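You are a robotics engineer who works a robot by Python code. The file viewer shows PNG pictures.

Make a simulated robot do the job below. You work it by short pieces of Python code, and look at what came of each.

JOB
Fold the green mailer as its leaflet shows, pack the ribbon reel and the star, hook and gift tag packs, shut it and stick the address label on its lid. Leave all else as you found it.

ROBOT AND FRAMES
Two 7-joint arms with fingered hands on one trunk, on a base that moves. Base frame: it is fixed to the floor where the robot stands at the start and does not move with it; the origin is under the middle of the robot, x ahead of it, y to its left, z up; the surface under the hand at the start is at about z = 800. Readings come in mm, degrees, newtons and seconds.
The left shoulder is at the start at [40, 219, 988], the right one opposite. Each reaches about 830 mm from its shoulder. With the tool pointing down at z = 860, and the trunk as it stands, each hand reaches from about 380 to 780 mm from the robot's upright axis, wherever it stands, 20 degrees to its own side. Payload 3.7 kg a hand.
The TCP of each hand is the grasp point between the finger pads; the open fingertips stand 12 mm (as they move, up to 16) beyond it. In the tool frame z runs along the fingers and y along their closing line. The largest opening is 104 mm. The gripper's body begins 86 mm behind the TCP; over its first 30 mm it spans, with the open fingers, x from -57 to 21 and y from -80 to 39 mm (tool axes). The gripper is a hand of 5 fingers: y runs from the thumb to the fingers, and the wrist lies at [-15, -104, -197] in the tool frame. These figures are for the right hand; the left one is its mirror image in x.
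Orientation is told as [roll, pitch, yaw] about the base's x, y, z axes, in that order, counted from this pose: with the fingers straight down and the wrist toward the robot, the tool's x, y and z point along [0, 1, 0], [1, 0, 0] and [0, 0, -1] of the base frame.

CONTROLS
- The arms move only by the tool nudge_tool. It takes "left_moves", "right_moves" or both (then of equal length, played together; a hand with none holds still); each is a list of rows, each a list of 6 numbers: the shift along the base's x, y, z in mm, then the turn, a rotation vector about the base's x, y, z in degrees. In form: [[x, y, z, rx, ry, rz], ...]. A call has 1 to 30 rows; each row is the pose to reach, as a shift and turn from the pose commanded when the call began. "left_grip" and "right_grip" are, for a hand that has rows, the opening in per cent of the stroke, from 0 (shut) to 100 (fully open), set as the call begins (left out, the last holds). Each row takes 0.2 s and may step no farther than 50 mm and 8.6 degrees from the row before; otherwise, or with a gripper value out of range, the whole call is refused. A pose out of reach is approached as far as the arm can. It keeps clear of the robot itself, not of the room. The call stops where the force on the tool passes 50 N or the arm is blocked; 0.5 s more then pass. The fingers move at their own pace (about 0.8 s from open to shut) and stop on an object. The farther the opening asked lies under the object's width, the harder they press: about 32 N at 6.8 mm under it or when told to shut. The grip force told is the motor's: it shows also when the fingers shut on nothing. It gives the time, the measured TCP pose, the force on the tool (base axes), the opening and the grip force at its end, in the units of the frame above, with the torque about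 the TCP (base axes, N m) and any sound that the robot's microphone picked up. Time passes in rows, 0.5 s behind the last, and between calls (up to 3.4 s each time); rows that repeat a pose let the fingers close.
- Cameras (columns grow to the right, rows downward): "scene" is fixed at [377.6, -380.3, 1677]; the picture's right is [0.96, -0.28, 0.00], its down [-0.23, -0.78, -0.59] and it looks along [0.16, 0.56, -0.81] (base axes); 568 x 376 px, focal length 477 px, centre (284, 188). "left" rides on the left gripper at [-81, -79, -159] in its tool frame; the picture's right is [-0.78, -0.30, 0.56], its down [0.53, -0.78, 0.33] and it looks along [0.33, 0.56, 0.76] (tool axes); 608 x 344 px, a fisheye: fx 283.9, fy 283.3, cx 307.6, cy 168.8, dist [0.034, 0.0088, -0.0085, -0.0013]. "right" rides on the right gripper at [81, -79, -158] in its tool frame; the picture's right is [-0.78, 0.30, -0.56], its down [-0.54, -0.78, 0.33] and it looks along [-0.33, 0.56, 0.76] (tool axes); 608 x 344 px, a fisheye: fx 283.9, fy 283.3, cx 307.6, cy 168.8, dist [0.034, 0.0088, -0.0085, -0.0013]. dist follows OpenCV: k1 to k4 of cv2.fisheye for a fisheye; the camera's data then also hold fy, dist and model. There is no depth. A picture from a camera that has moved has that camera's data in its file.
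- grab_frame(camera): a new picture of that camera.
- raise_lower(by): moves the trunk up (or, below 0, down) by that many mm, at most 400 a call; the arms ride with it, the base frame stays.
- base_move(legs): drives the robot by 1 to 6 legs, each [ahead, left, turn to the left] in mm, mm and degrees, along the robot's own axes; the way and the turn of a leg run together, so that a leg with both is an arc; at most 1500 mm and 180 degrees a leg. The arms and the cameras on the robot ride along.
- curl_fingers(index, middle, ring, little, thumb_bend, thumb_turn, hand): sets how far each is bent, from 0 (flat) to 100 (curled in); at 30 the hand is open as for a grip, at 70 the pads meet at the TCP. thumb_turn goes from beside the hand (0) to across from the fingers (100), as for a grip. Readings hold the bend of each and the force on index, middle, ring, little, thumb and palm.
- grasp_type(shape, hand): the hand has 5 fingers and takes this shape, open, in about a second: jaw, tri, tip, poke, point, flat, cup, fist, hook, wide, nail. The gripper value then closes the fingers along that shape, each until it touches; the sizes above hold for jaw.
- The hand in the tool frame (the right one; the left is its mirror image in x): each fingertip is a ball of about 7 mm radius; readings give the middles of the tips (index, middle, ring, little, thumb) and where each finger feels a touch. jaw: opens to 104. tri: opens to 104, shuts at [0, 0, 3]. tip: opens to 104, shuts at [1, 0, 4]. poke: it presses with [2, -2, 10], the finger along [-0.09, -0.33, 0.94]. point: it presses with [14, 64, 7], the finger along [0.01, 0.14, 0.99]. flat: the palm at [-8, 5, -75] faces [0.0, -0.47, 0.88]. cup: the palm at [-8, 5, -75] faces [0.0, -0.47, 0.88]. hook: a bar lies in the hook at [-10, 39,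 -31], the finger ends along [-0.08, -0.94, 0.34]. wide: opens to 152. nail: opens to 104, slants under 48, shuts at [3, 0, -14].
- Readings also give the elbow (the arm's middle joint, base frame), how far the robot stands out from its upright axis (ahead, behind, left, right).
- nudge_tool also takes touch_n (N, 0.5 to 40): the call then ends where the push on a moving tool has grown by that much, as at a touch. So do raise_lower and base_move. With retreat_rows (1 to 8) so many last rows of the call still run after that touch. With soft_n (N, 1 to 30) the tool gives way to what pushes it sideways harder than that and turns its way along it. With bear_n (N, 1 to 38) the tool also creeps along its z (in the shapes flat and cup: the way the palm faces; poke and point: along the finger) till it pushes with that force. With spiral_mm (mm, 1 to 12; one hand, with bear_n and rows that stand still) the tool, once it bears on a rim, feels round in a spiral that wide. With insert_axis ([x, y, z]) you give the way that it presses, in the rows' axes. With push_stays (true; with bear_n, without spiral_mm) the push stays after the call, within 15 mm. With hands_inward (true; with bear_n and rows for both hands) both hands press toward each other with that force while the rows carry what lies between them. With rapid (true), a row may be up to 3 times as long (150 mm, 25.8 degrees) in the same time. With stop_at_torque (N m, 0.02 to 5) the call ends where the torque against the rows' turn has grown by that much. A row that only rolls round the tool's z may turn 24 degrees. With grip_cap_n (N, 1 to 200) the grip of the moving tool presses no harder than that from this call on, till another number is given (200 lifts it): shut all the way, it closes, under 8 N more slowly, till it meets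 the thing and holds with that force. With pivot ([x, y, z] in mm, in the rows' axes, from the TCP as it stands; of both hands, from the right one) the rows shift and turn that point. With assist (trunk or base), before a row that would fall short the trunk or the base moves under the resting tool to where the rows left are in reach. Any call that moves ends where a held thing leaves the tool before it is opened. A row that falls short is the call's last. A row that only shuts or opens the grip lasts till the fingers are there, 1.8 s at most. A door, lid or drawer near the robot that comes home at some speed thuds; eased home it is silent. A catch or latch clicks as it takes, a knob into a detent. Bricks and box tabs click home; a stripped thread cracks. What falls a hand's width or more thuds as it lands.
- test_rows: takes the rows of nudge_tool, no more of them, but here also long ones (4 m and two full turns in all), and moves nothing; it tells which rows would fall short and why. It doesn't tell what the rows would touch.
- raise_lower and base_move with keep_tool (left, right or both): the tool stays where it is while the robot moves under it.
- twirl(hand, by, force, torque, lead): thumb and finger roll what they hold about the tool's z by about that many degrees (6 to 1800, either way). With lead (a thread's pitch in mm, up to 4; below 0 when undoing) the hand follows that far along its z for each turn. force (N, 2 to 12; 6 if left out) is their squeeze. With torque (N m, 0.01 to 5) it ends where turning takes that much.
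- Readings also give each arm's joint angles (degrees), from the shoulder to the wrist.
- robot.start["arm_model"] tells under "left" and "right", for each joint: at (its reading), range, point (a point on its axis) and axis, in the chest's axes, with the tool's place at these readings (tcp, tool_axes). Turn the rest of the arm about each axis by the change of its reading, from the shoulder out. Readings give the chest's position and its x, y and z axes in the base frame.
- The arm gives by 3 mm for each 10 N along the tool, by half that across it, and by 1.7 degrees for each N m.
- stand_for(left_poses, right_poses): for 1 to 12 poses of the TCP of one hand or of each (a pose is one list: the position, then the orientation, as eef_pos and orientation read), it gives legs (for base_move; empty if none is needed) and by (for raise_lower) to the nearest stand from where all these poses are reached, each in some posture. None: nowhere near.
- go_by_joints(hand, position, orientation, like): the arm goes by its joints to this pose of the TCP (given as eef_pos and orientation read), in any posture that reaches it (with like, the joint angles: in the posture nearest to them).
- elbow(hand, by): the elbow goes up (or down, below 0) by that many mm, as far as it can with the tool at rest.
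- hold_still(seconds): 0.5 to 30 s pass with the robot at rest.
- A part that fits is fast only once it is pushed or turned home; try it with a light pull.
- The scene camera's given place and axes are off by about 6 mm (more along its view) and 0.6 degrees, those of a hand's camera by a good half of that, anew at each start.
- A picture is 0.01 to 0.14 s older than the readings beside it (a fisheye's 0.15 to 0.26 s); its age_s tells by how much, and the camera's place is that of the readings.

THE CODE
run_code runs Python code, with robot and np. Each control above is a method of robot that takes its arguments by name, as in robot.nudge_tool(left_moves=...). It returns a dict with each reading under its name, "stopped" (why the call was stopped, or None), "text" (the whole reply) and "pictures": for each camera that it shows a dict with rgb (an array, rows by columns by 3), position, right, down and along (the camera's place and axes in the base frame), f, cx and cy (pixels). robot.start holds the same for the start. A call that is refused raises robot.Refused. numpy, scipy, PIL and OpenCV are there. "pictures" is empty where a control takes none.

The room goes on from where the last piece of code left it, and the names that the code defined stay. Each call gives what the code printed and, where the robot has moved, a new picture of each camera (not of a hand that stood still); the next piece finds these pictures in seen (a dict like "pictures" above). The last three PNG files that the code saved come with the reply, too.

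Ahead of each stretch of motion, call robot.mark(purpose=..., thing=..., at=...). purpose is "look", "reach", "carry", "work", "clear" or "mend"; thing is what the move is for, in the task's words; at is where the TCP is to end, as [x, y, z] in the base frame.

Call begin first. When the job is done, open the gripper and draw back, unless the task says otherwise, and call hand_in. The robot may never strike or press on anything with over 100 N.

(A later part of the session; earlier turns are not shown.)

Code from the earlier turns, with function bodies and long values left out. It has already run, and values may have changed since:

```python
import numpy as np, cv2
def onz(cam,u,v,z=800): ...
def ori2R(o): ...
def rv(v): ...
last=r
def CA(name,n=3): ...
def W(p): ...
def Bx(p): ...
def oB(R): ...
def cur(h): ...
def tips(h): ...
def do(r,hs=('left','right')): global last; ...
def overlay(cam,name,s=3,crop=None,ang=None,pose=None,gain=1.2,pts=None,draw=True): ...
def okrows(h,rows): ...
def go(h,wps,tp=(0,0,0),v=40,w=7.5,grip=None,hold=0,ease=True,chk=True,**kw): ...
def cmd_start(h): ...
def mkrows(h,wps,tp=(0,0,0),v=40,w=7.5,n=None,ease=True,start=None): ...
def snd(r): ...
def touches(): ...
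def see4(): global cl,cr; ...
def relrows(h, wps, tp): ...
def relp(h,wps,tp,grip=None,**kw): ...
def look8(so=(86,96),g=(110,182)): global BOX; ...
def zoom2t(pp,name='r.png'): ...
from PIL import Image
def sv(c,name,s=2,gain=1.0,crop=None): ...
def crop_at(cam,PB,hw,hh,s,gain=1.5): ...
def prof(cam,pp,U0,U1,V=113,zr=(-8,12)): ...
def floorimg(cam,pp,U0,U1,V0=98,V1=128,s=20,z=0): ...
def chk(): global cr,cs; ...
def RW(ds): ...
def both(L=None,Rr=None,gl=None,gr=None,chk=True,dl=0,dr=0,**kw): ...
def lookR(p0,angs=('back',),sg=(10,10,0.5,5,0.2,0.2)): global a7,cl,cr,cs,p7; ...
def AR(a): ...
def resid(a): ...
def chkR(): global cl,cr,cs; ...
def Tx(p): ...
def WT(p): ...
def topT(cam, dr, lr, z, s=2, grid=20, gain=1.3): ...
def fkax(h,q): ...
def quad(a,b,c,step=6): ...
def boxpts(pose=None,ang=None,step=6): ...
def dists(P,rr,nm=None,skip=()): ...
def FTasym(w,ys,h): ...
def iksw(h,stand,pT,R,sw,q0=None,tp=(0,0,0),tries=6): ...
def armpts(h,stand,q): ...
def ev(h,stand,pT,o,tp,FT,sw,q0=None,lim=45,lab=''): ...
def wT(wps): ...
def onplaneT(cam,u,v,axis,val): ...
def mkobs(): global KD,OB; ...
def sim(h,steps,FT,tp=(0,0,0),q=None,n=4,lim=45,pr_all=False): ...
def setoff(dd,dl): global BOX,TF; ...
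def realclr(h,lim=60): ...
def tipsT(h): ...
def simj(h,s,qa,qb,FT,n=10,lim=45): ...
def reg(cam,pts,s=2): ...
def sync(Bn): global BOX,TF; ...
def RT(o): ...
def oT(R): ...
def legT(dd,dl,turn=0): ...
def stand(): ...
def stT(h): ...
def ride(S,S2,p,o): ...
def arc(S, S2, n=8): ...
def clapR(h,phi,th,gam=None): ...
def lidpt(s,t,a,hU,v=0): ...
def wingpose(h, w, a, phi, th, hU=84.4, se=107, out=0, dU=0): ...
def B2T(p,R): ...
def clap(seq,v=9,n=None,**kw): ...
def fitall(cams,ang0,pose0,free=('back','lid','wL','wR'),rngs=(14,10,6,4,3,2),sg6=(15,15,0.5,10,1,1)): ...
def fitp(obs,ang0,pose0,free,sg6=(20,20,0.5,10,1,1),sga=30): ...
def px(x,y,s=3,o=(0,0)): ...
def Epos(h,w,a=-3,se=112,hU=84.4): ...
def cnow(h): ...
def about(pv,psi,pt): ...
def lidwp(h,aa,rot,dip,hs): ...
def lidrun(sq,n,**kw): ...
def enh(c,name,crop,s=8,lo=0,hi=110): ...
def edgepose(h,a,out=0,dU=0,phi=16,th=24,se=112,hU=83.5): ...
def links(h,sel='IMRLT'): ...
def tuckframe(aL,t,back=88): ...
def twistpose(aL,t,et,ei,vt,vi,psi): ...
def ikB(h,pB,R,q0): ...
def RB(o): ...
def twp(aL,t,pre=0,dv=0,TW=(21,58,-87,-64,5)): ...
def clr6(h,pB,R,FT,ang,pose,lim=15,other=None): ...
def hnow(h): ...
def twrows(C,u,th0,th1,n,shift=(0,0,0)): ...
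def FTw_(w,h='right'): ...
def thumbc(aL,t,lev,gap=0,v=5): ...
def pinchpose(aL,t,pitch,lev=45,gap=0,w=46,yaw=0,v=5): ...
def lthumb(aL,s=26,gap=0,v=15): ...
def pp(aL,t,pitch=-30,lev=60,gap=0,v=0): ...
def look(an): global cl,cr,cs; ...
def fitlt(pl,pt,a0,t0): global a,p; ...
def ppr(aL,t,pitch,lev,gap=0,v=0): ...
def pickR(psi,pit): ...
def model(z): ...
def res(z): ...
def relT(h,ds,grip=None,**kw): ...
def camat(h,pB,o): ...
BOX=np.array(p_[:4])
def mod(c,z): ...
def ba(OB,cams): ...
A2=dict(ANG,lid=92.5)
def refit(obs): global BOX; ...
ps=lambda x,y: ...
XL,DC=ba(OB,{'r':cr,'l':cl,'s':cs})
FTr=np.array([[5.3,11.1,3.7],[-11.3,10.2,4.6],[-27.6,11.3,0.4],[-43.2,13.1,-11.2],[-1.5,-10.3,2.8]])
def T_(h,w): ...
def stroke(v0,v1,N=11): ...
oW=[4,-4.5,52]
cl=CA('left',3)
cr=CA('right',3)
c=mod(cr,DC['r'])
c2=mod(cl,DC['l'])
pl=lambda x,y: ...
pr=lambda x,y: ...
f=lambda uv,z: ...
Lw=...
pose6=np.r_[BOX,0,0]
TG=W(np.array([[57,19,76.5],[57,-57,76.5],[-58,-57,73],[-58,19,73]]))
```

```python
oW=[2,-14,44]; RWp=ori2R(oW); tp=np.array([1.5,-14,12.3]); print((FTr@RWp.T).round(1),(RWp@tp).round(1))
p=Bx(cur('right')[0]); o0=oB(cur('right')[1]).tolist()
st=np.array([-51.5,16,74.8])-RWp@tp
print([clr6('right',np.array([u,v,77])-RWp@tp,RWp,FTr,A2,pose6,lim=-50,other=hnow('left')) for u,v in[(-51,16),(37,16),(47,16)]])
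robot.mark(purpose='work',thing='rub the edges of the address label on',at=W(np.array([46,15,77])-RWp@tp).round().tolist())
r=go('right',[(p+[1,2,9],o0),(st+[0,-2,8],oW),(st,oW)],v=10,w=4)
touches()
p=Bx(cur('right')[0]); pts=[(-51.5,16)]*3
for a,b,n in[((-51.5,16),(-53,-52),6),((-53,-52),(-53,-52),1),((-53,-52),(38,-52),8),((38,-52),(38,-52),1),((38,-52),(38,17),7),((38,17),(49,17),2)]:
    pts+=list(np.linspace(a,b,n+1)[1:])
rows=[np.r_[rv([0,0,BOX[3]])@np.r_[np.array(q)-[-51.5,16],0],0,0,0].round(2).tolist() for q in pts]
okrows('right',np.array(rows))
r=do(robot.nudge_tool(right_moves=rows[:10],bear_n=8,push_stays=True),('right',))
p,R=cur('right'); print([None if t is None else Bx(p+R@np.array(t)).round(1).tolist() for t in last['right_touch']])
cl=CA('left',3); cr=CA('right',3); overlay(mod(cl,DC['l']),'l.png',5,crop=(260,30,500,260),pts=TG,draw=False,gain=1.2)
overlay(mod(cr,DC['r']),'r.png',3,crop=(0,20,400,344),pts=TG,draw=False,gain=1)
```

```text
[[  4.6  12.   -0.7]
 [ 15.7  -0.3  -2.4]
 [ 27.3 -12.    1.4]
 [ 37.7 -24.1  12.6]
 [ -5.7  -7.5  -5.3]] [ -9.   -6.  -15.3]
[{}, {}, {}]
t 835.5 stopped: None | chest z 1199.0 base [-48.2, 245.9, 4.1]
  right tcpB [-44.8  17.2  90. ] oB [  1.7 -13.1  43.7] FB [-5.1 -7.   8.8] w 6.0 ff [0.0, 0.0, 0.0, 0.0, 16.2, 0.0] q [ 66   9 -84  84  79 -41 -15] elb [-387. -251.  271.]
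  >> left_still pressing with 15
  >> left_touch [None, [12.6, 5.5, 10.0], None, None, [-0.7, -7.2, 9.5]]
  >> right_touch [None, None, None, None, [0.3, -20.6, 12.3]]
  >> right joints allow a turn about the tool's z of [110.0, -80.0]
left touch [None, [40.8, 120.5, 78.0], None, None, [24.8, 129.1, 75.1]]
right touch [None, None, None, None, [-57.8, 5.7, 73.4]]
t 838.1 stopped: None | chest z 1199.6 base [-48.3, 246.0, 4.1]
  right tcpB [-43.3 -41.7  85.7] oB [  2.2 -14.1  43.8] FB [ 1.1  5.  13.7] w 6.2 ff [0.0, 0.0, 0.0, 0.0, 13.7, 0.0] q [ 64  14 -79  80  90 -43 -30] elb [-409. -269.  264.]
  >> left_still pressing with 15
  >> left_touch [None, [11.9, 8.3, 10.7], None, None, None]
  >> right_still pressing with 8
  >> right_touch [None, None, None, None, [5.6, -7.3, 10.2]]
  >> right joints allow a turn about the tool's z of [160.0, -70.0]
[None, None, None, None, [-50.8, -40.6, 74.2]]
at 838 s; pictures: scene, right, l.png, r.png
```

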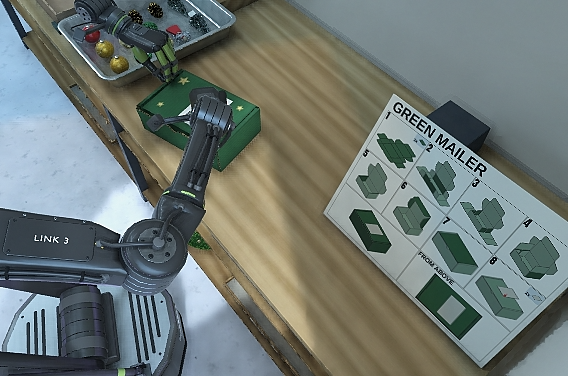

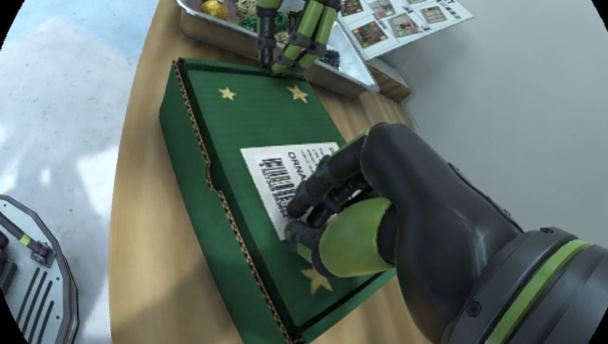

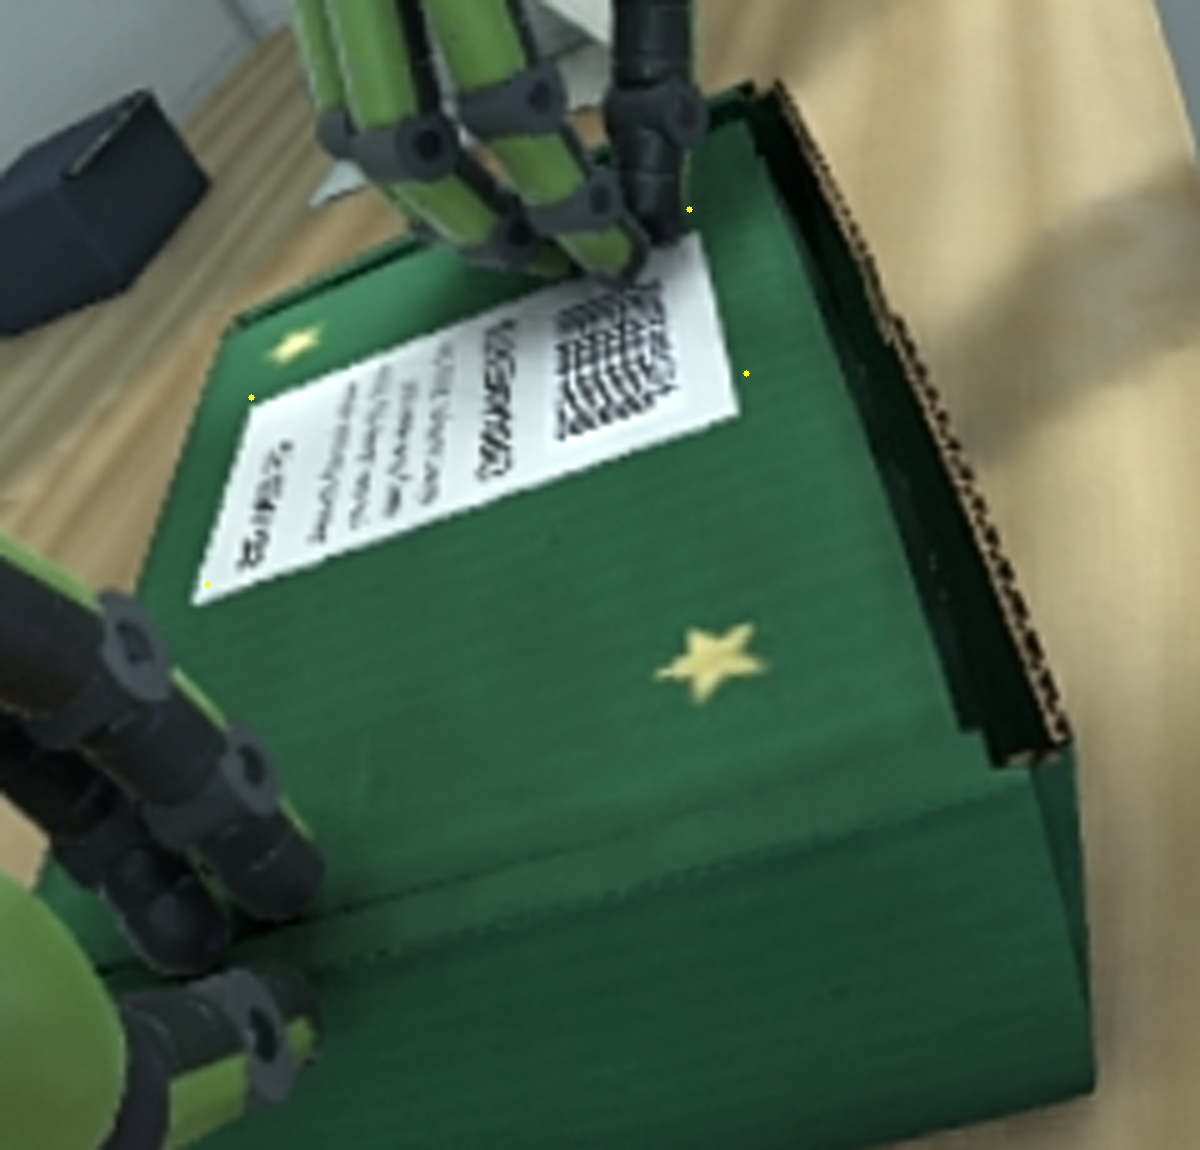

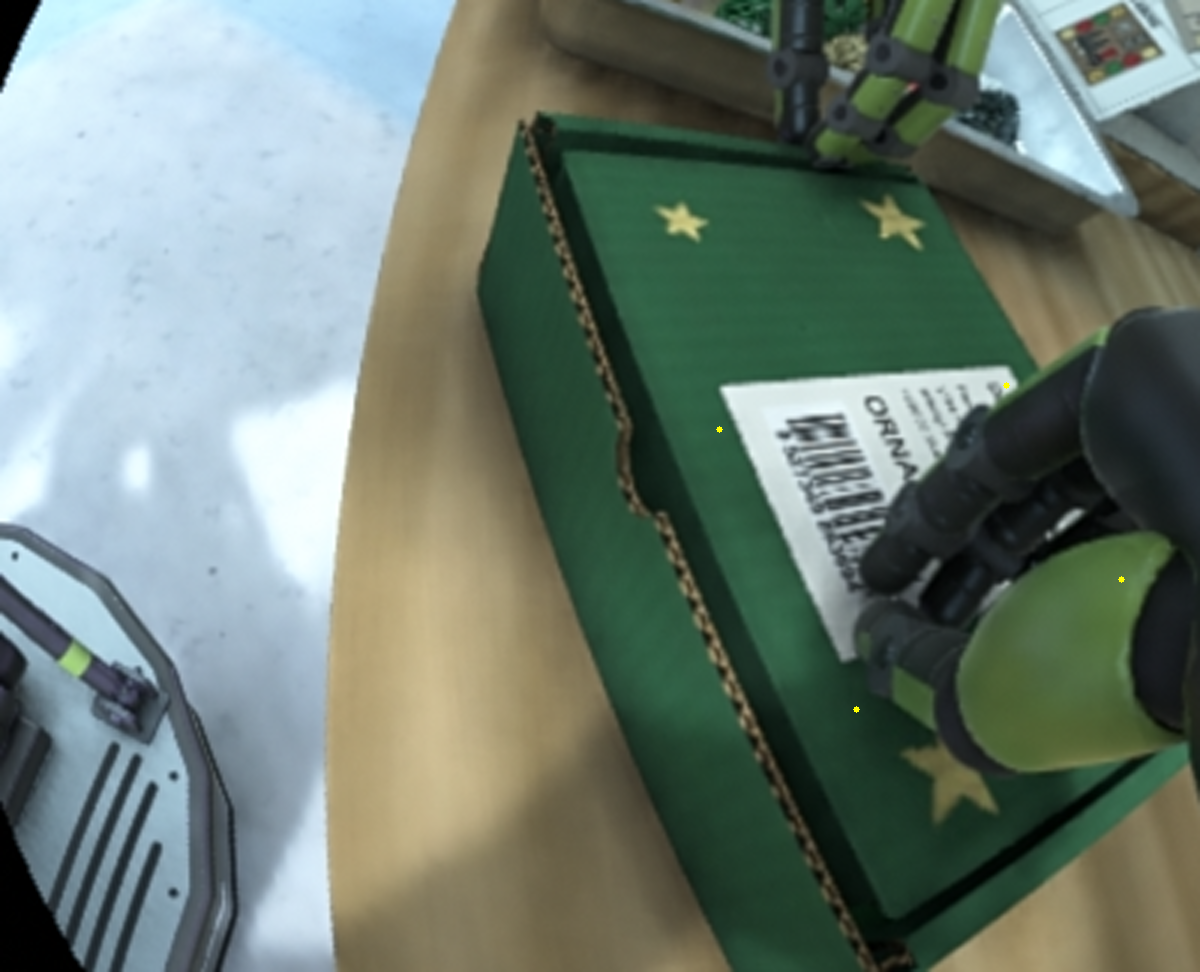

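```python
c=mod(cr,DC['r']); f=lambda uv,z:Bx(onz(c,*uv,802.5+z))
refit({'sFL':f(pr(682,221),75),'sFR':f(pr(953,779),72.5),'sBL':f(pr(893,222),78)}); pose6=np.r_[BOX,0,0]
TG=W(np.array([[57,19,76.5],[57,-57,76.5],[-58,-57,73],[-58,19,73]]))
p=Bx(cur('right')[0]); st=np.array([38,15,79.5])-RWp@tp
r=go('right',[(p+[0,0,16],oW),(p+[15,12,24],oW),(st+[-4,-3,14],oW),(st,oW)],v=17)
touches()
cl=CA('left',3); cr=CA('right',3); overlay(mod(cl,DC['l']),'l.png',5,crop=(260,30,500,260),pts=TG,draw=False,gain=1.2)
overlay(mod(cr,DC['r']),'r.png',3,crop=(0,20,400,344),pts=TG,draw=False,gain=1)
```

```text
shift [4.3 6.5] -0.8 res [[0.5, 1.6], [-0.7, -3.0], [0.3, 1.4]]
BOX T [143.  -2.   2.] 17.9
t 840.7 stopped: None | chest z 1199.7 base [-48.3, 246.0, 4.1]
  right tcpB [46.5 16.  92.1] oB [  2.  -13.2  43.9] FB [-0.3 -0.4  1.5] w 6.4 ff [0.0, 0.0, 0.1, 0.0, 1.5, 0.0] q [ 70  -8 -83  52  98 -41 -37] elb [-323. -190.  292.]
  >> left_still pressing with 15
  >> left_touch [None, [10.9, 7.1, 11.5], None, None, None]
  >> right_touch [None, None, None, None, [3.8, -14.0, 11.1]]
  >> right joints allow a turn about the tool's z of [10.0, -20.0]
left touch [None, [36.2, 115.1, 77.3], None, None, None]
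right touch [None, None, None, None, [35.6, 11.3, 78.2]]
at 841 s; pictures: scene, right, l.png, r.png
```

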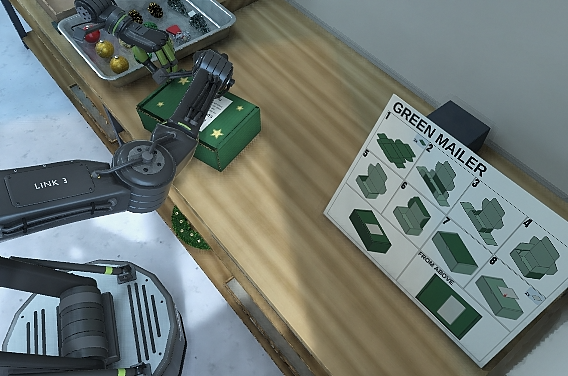

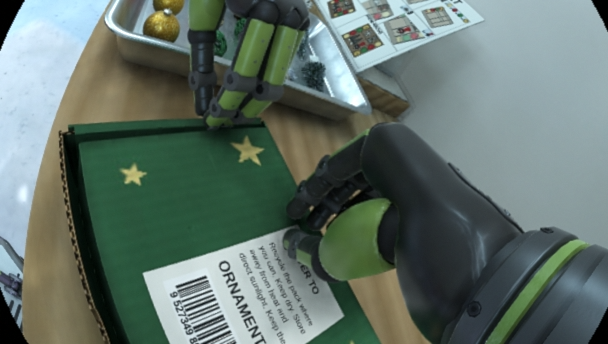

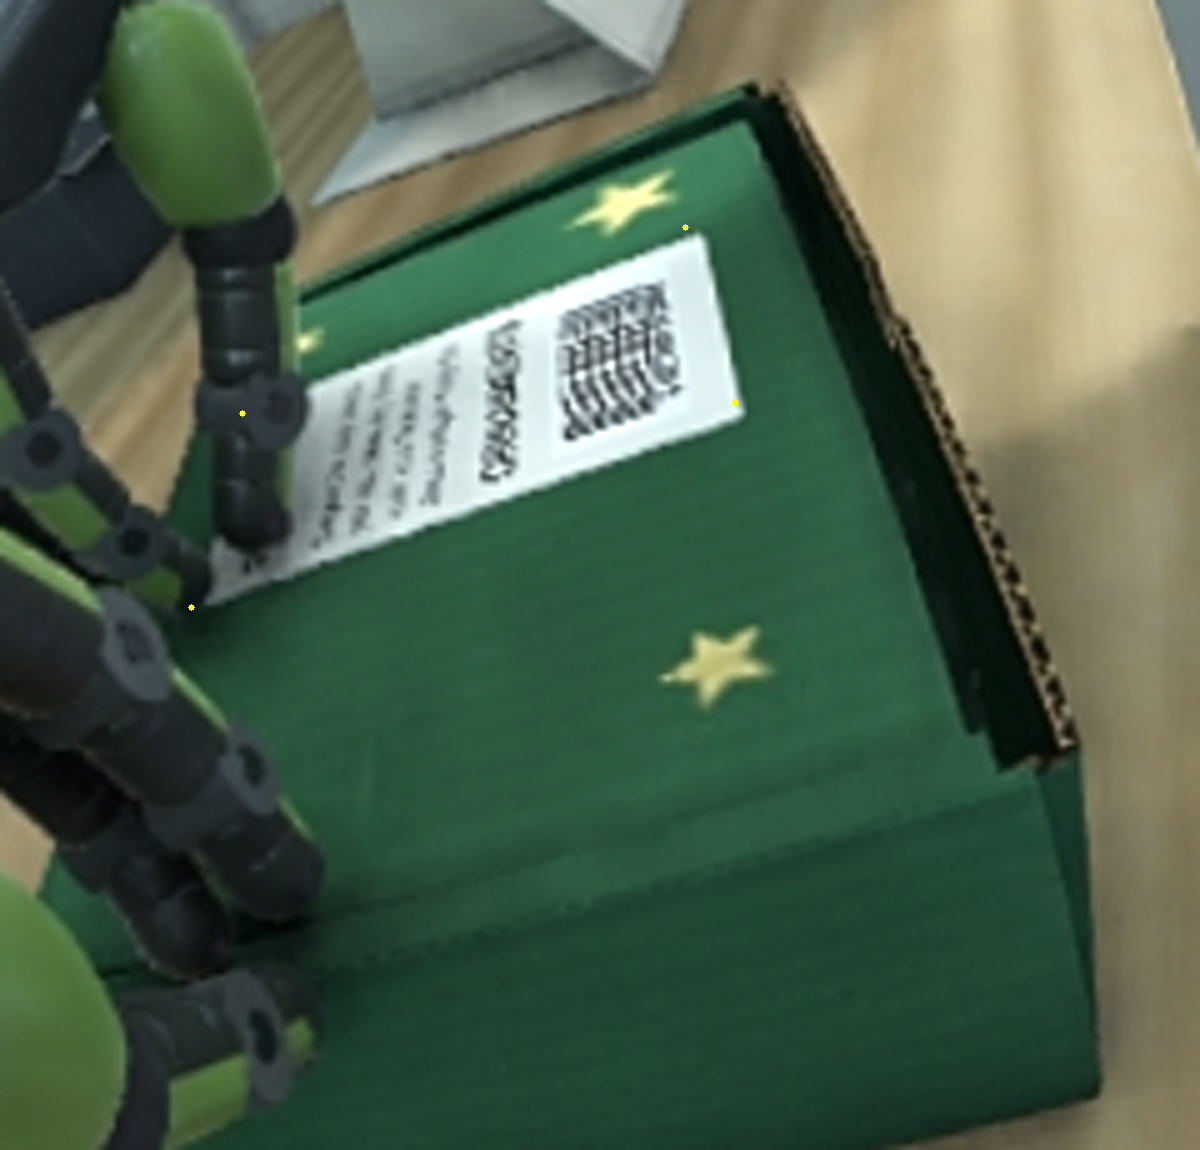

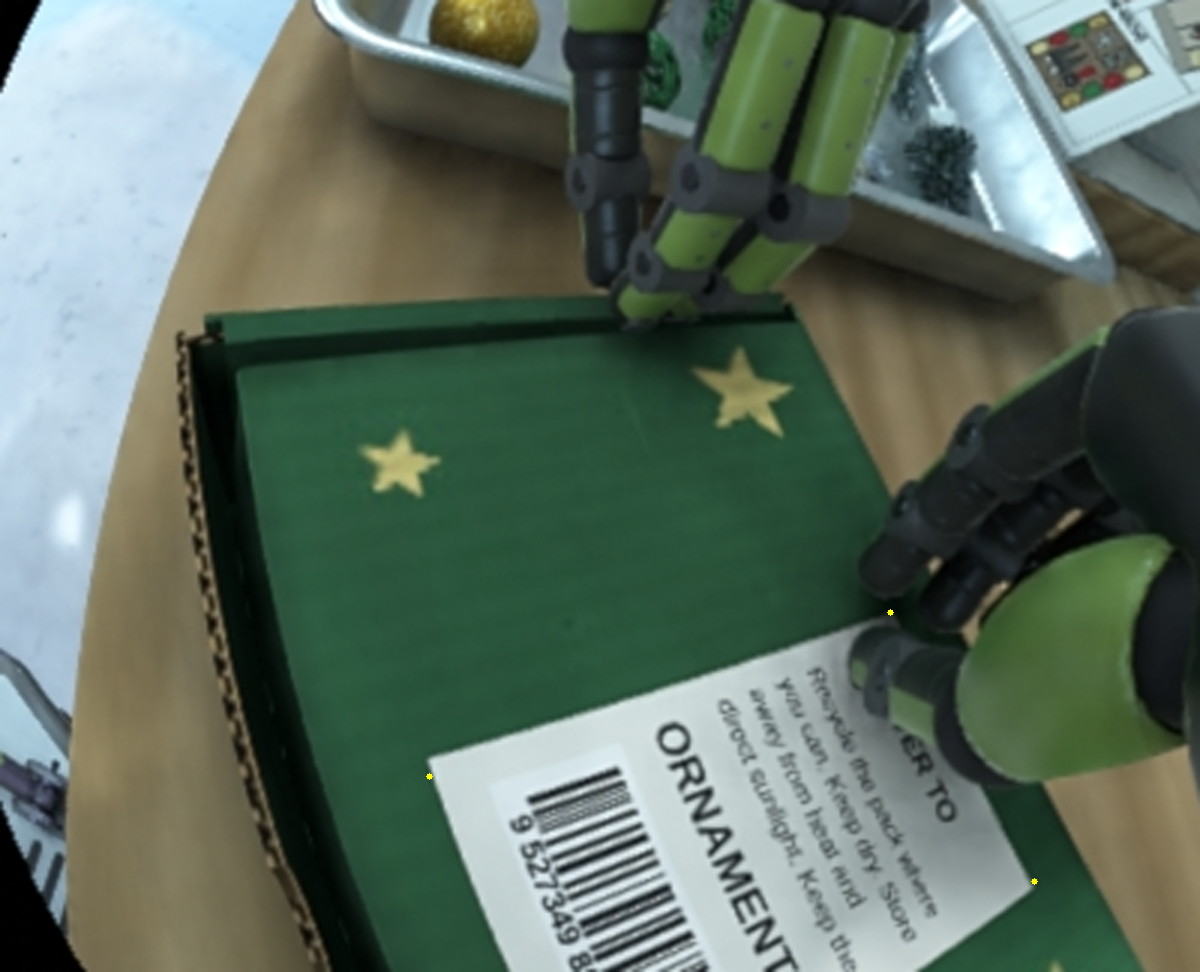

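```python
pts=[(3,4)]*3+list(np.linspace((3,4),(3,-68),9)[1:])+[(3,-68)]
rows=[np.r_[rv([0,0,BOX[3]])@np.r_[q,0],0,0,0].round(2).tolist() for q in pts]
robot.mark(purpose='work',thing='rub the address label onto the lid',at=W([49,-50,90]).round().tolist())
r=do(robot.nudge_tool(right_moves=rows,bear_n=9),('right',))
p,R=cur('right'); print([None if t is None else Bx(p+R@np.array(t)).round(1).tolist() for t in last['right_touch']])
cl=CA('left',3); cr=CA('right',3); overlay(mod(cl,DC['l']),'l.png',5,crop=(260,30,500,260),pts=TG,draw=False,gain=1.2)
overlay(mod(cr,DC['r']),'r.png',3,crop=(0,20,400,344),pts=TG,draw=False,gain=1.3)
```

```text
t 843.7 stopped: None | chest z 1199.5 base [-48.3, 246.0, 4.1]
  right tcpB [ 52.7 -45.   89.6] oB [  2.3 -13.8  43.9] FB [ 0.2  6.2 15.8] w 6.4 ff [0.1, 0.1, 0.0, 0.0, 15.5, 0.0] q [ 69  -6 -76  43 103 -48 -50] elb [-330. -196.  291.]
  >> left_still pressing with 15
  >> left_touch [None, [12.2, 8.0, 11.0], None, None, None]
  >> right_touch [None, None, None, None, [4.2, -11.5, 12.1]]
  >> right joints allow a turn about the tool's z of [10.0, -10.0]
[None, None, None, None, [43.4, -47.4, 75.3]]
at 844 s; pictures: scene, right, l.png, r.png
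```

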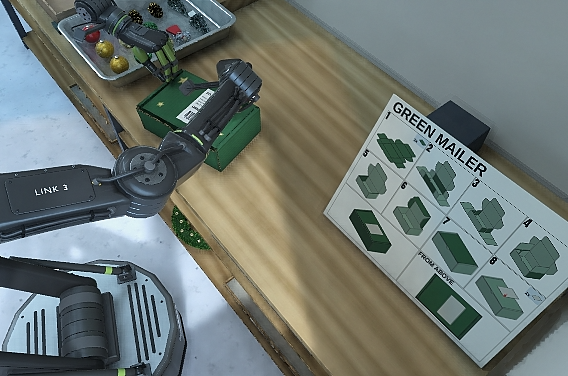

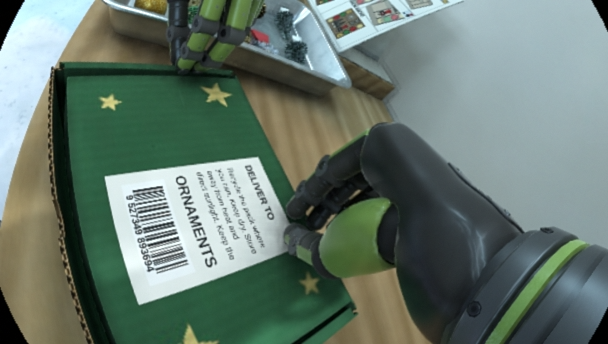

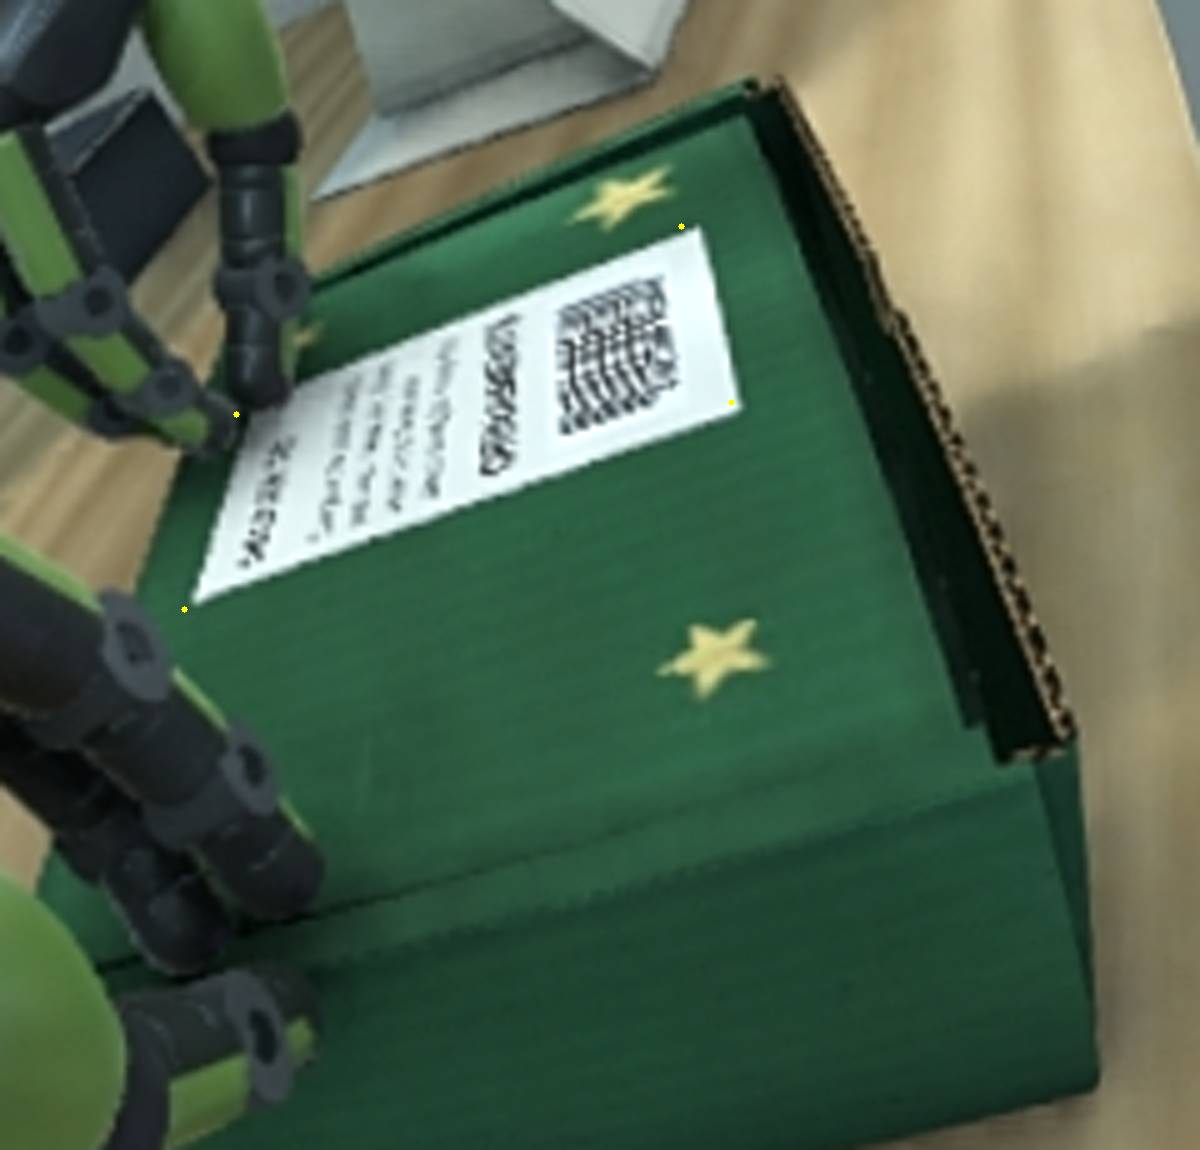

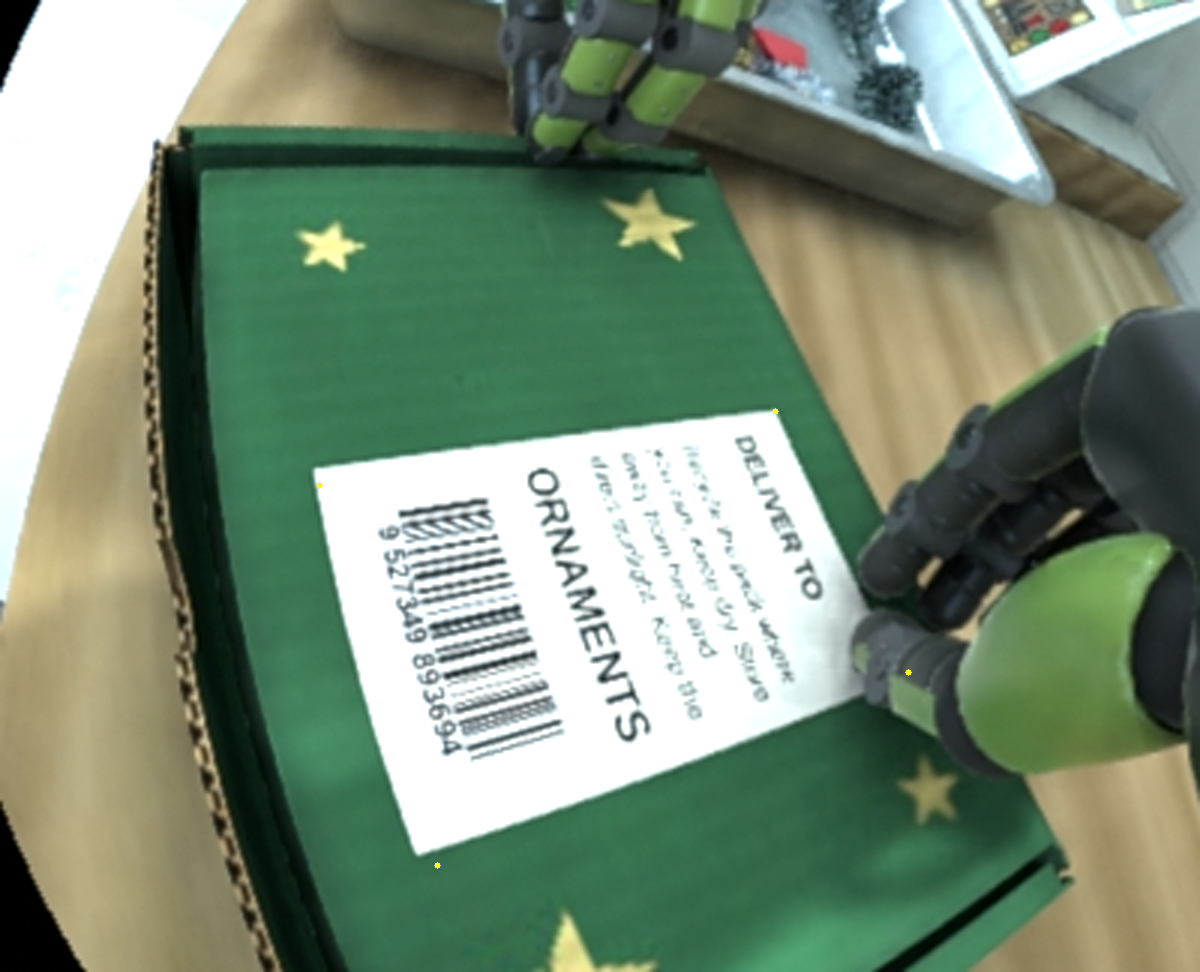

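```python
pr0=Bx(cur('right')[0]); pl0=Bx(cur('left')[0]); oL0=oB(cur('left')[1]).tolist()
wr=[(pr0+[-2,-2,22],oW),([20,-110,150],[4,-16,40])]
wl=[(pl0+[0,7,20],oL0),([35,150,145],[-8,-25,-72])]
robot.mark(purpose='clear',thing='green mailer',at=W([20,-110,150]).round().tolist())
r=both(mkrows('left',wl,n=7),mkrows('right',wr,n=7)); snd(r)
cs=CA('scene',4); cl=CA('left',4); cr=CA('right',4)
sv(cl,'l.png',4,1.5,crop=(280,40,530,300)); sv(cr,'r.png',3,1.3,crop=(0,20,400,344)); sv(cs,'s.png',6,1.3,crop=(110,50,280,190))
```

```text
t 846.3 stopped: None | chest z 1199.7 base [-48.3, 246.0, 4.1]
  left tcpB [ 32.8 152.9 142.3] oB [ -8.2 -23.7 -71.7] FB [ 0.5 -0.3  0.1] w 4.8 ff [0.1, 0.0, 0.0, 0.0, 0.0, 0.0] q [-34 130 -27 116  77  45  22] elb [-67. 399. 555.]
  right tcpB [  17.7 -114.7  145.9] oB [  3.3 -15.4  40.5] FB [-0.   0.1  0.8] w 5.5 ff [0.0, 0.1, 0.1, 0.0, 0.0, 0.0] q [ 75  10 -79  61 108 -47 -42] elb [-374. -275.  317.]
  >> left joints allow a turn about the tool's z of [280.0, -70.0]
  >> right joints allow a turn about the tool's z of [20.0, -30.0]
SOUND: [] []
at 846 s; pictures: scene, right, left, l.png, r.png, s.png
```

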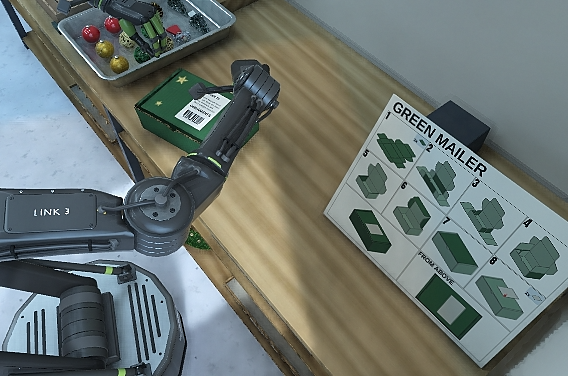

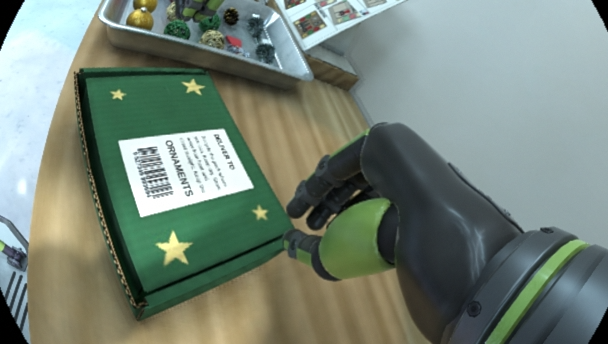

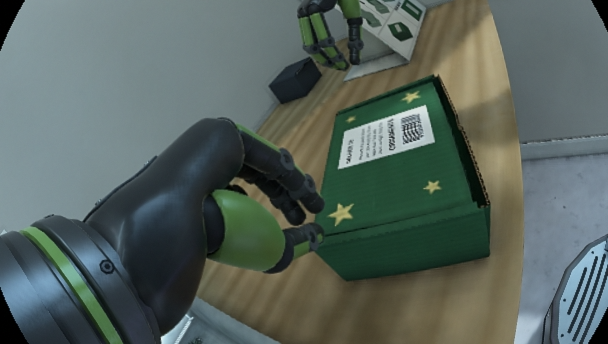

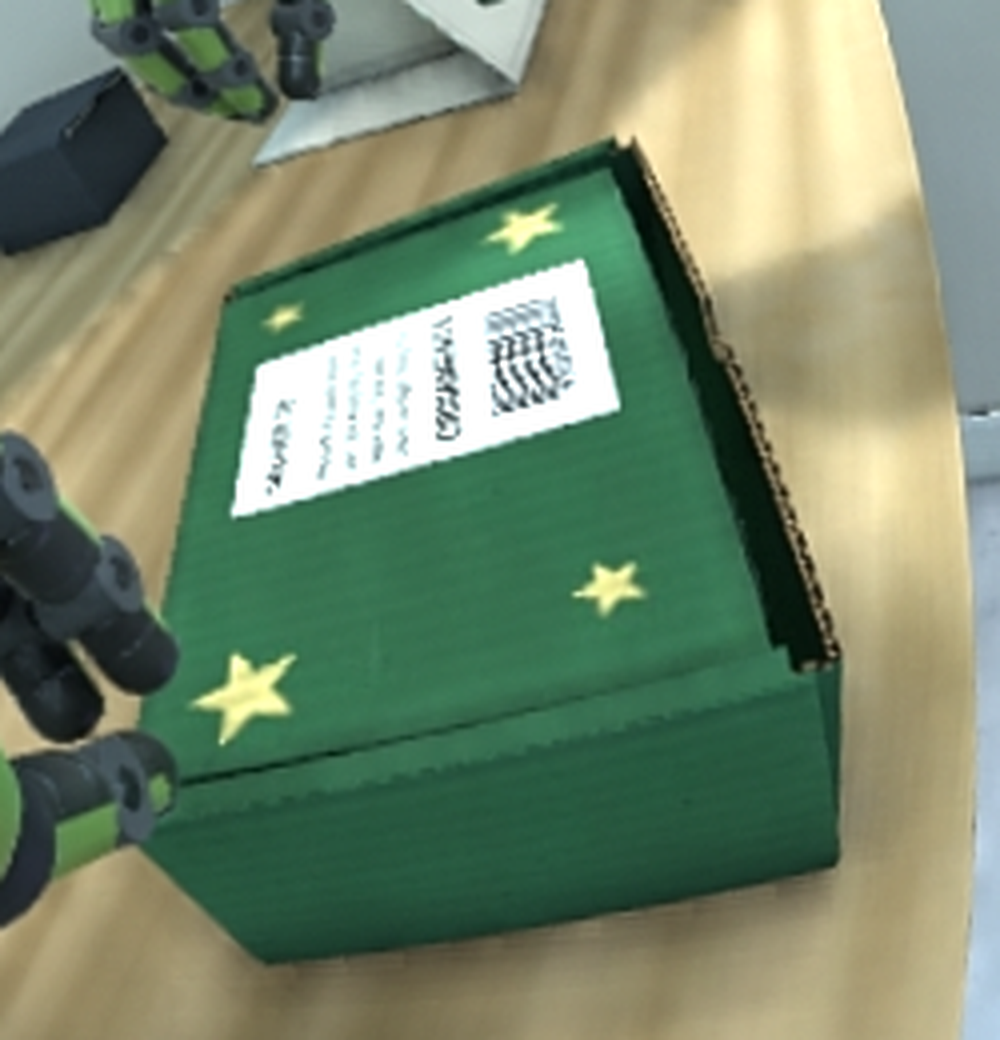

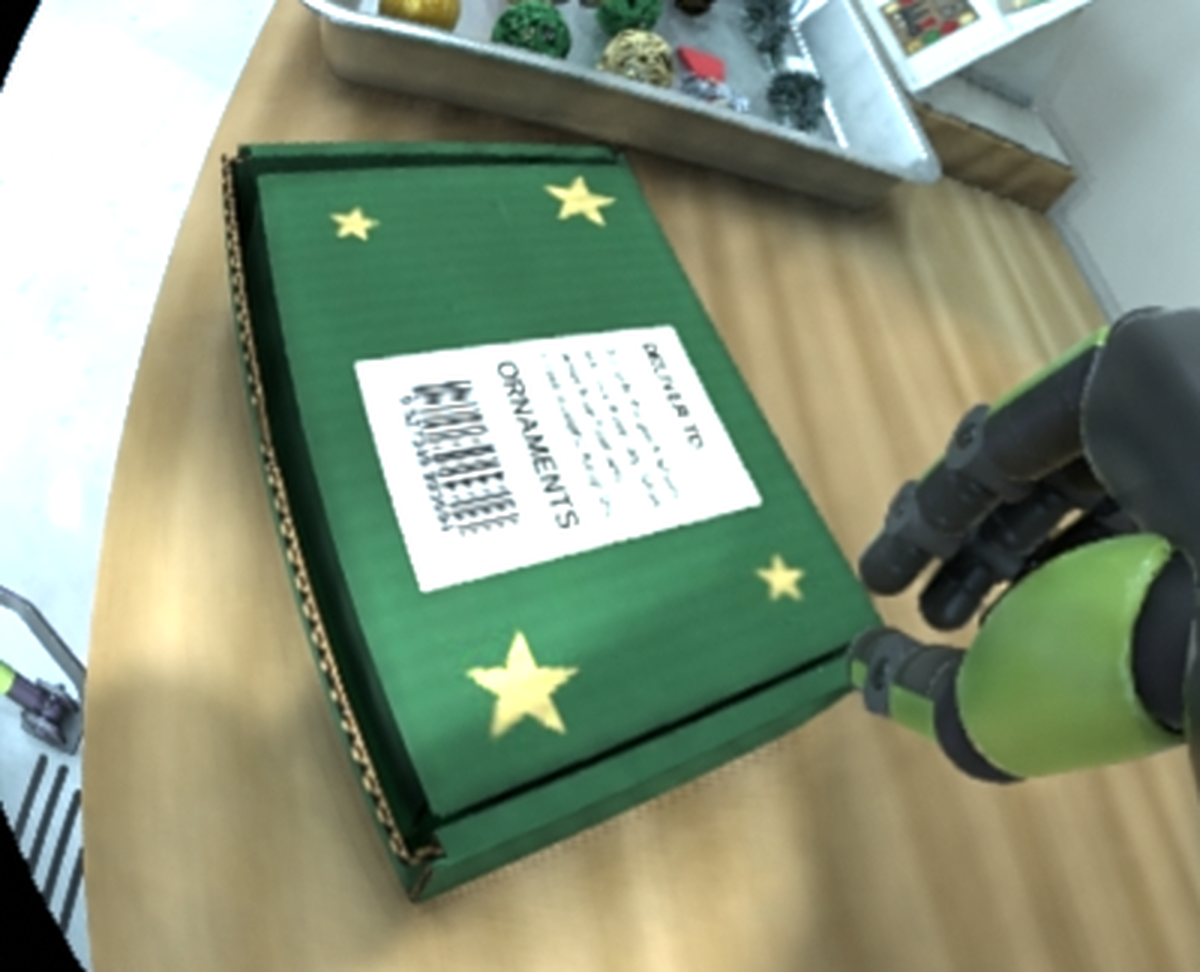

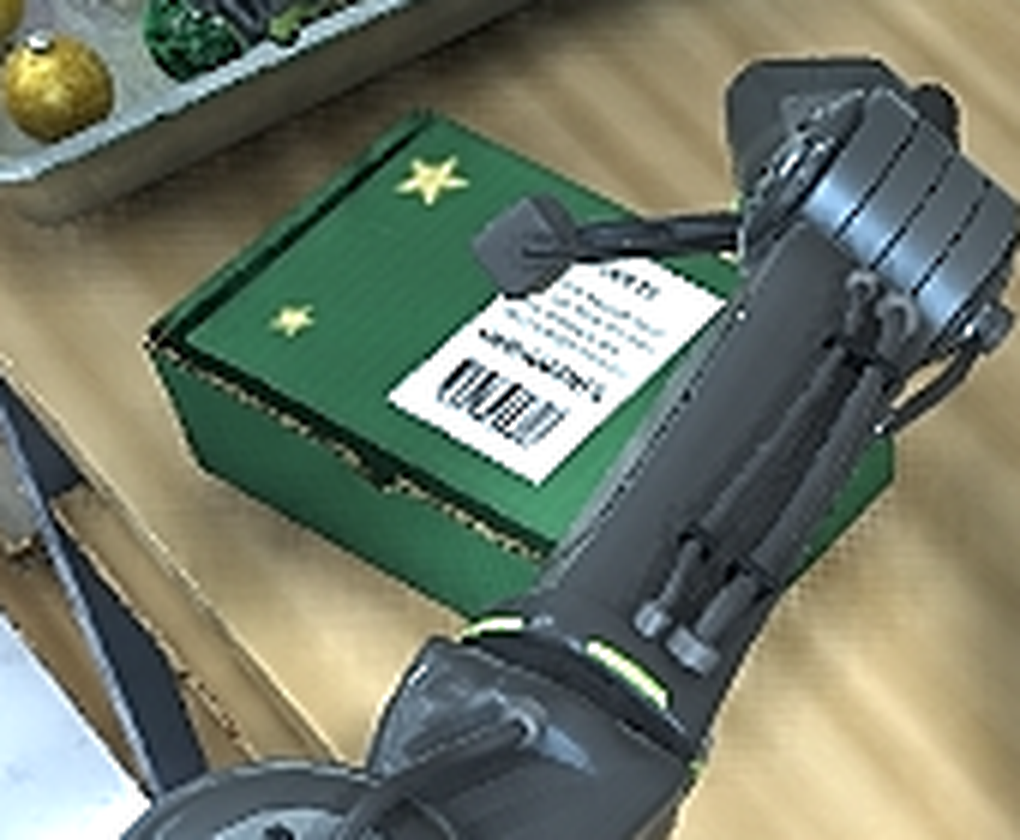

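```python
sv(cl,'l.png',12,2.0,crop=(440,170,510,270)); sv(cr,'r.png',12,1.8,crop=(110,270,180,330))
im=[np.clip(cr['rgb'][55:95,65:115]*1.8,0,255),np.clip(cr['rgb'][55:95,175:225]*1.8,0,255)]
Image.fromarray(np.hstack(im).astype(np.uint8)).resize((1200,480),Image.LANCZOS).save('r2.png')
```

```text
at 846 s; pictures: l.png, r.png, r2.png
```

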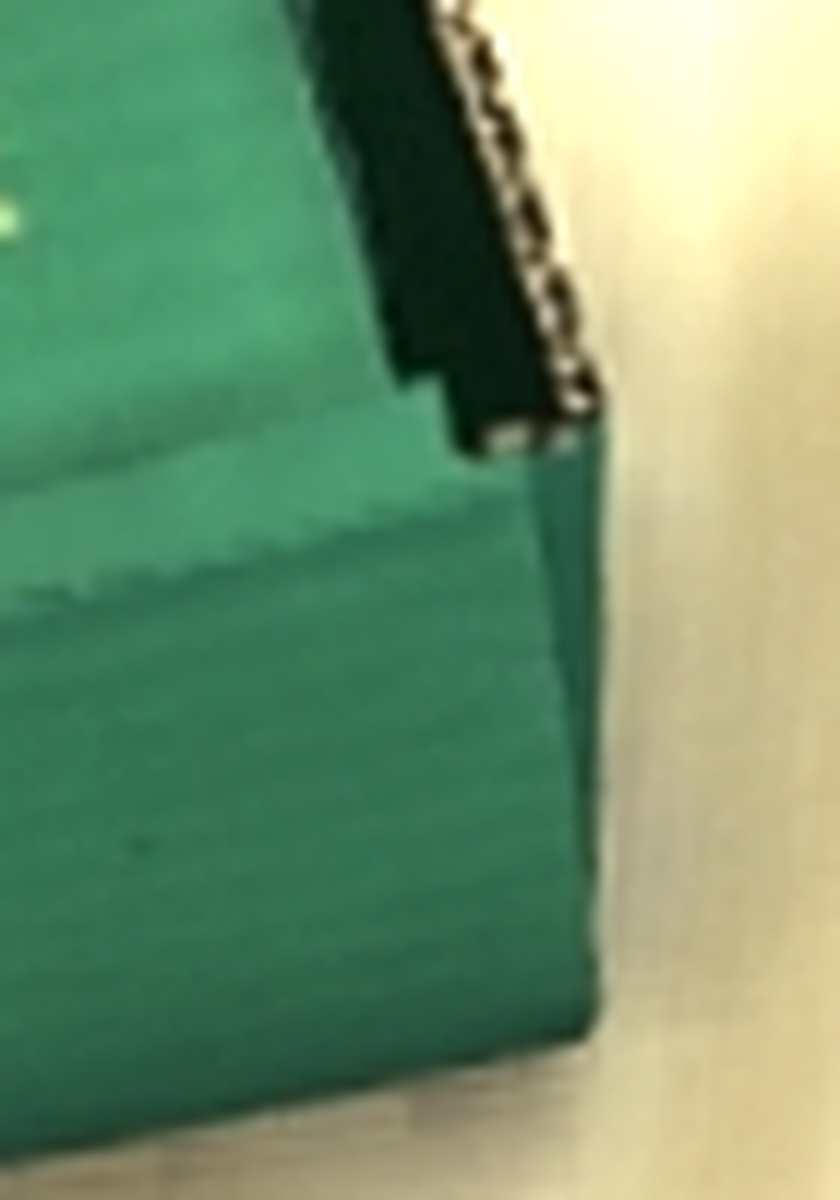

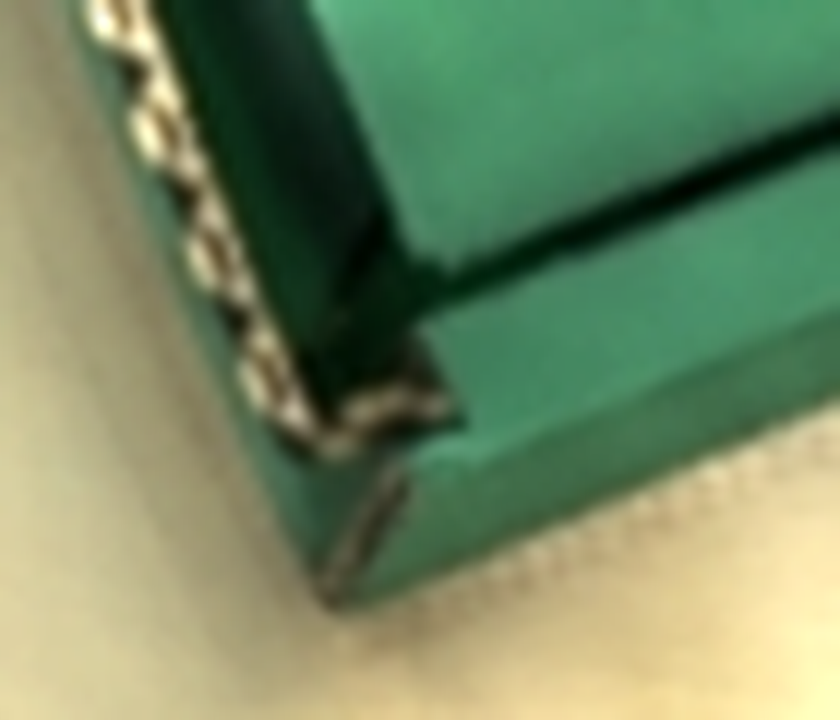

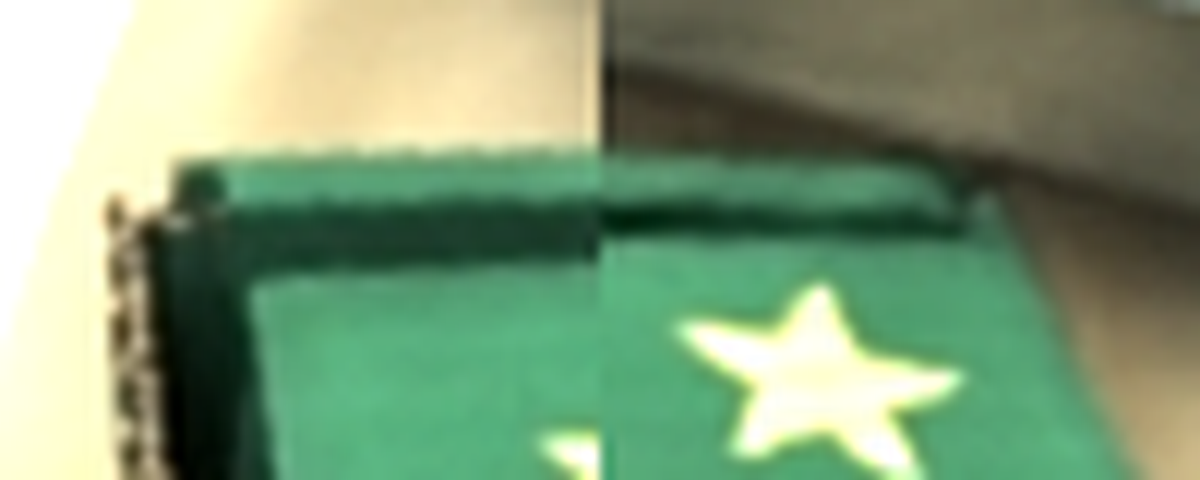

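```python
c=mod(cr,DC['r']); c2=mod(cl,DC['l'])
g=lambda cam,uv,z:Bx(onz(cam,*uv,802.5+z)).round(1)
a=lambda x,y:px(x,y,12,(440,170)); b=lambda x,y:px(x,y,12,(110,270)); d1=lambda x,y:px(x,y,12,(65,55)); d2=lambda x,y:px(x-600,y,12,(175,55))
print('L: sidewall top front',g(c2,a(520,460),78),'strip end',g(c2,a(440,372),79),'front top outer',g(c2,a(607,415),76.5),'lid front',g(c2,a(398,385),72),'bottom',g(c2,a(597,1035),-2.5))
print('R: sidewall top front',g(c,b(412,460),77),'strip end',g(c,b(420,325),77.5),'front top outer',g(c,b(295,455),75),'lid front',g(c,b(410,255),71),'bottom',g(c,b(335,612),-2.5))
print('L by r: side top front',g(c,d1(178,160),79),'front outer',g(c,d1(105,200),77),'lid front',g(c,d1(250,285),72),'side top back',g(c,d2(965,175),79),'back wall top',g(c,d2(1000,200),79.5))
pr=lambda x,y:px(x,y,3,(0,20)); pl=lambda x,y:px(x,y,4,(280,40))
OB={'sBR':{'r':pr(781,577),'l':pl(284,317)},'sFR':{'r':pr(524,688),'l':pl(525,229)},'sFL':{'r':pr(354,224),'l':pl(611,588)},'sBL':{'r':pr(580,202),'l':pl(246,698)},
'NL':{'r':pr(355,362),'l':pl(621,409)},'NR':{'r':pr(420,593),'l':pl(584,259)},'FR':{'r':pr(762,503),'l':pl(257,367)},'FL':{'r':pr(672,326),'l':pl(231,519)},
'soLf':{'r':d1(178,160),'l':a(520,475)},'frL':{'r':d1(105,200),'l':a(607,415)},'frR':{'r':b(295,455),'l':pl(634,139)},'soRf':{'r':b(412,462),'l':pl(614,137)}}
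XL,DC2=ba(OB,{'r':cr,'l':cl})
```

```text
L: sidewall top front [-83.3 129.   78. ] strip end [-79.9 121.2  79. ] front top outer [-89.7 126.4  76.5] lid front [-77.2 115.8  72. ] bottom [-82.5 128.2  -2.5]
R: sidewall top front [ -85.  -115.5   77. ] strip end [ -81.3 -108.7   77.5] front top outer [ -91.  -112.5   75. ] lid front [ -78.9 -103.7   71. ] bottom [ -84.1 -116.    -2.5]
L by r: side top front [-82.9 123.1  79. ] front outer [-89.5 120.7  77. ] lid front [-76.5 114.3  72. ] side top back [ 72.2 121.5  79. ] back wall top [ 74.6 116.9  79.5]
cam [[ 0.1  0.1 -0.2 -0.  -0.   0. ]
 [-0.1 -0.1  0.2 -0.   0.  -0.1]] rms 0.13
sBR [ 45.7 -78.5  77.3]
sFR [-44.4 -82.5  73.3]
sFL [-45.9  86.5  73.4]
sBL [45.5 92.3 75.6]
NL [-58.   27.1  74. ]
NR [-60.8 -49.6  73.9]
FR [ 54.2 -52.2  77.1]
FL [56.4 24.1 77.5]
soLf [-82.8 127.5  76.5]
frL [-89.6 123.9  75.3]
frR [ -91.7 -112.4   75.4]
soRf [ -85.8 -115.5   77.3]
at 846 s; pictures: none, as the robot has not moved
```

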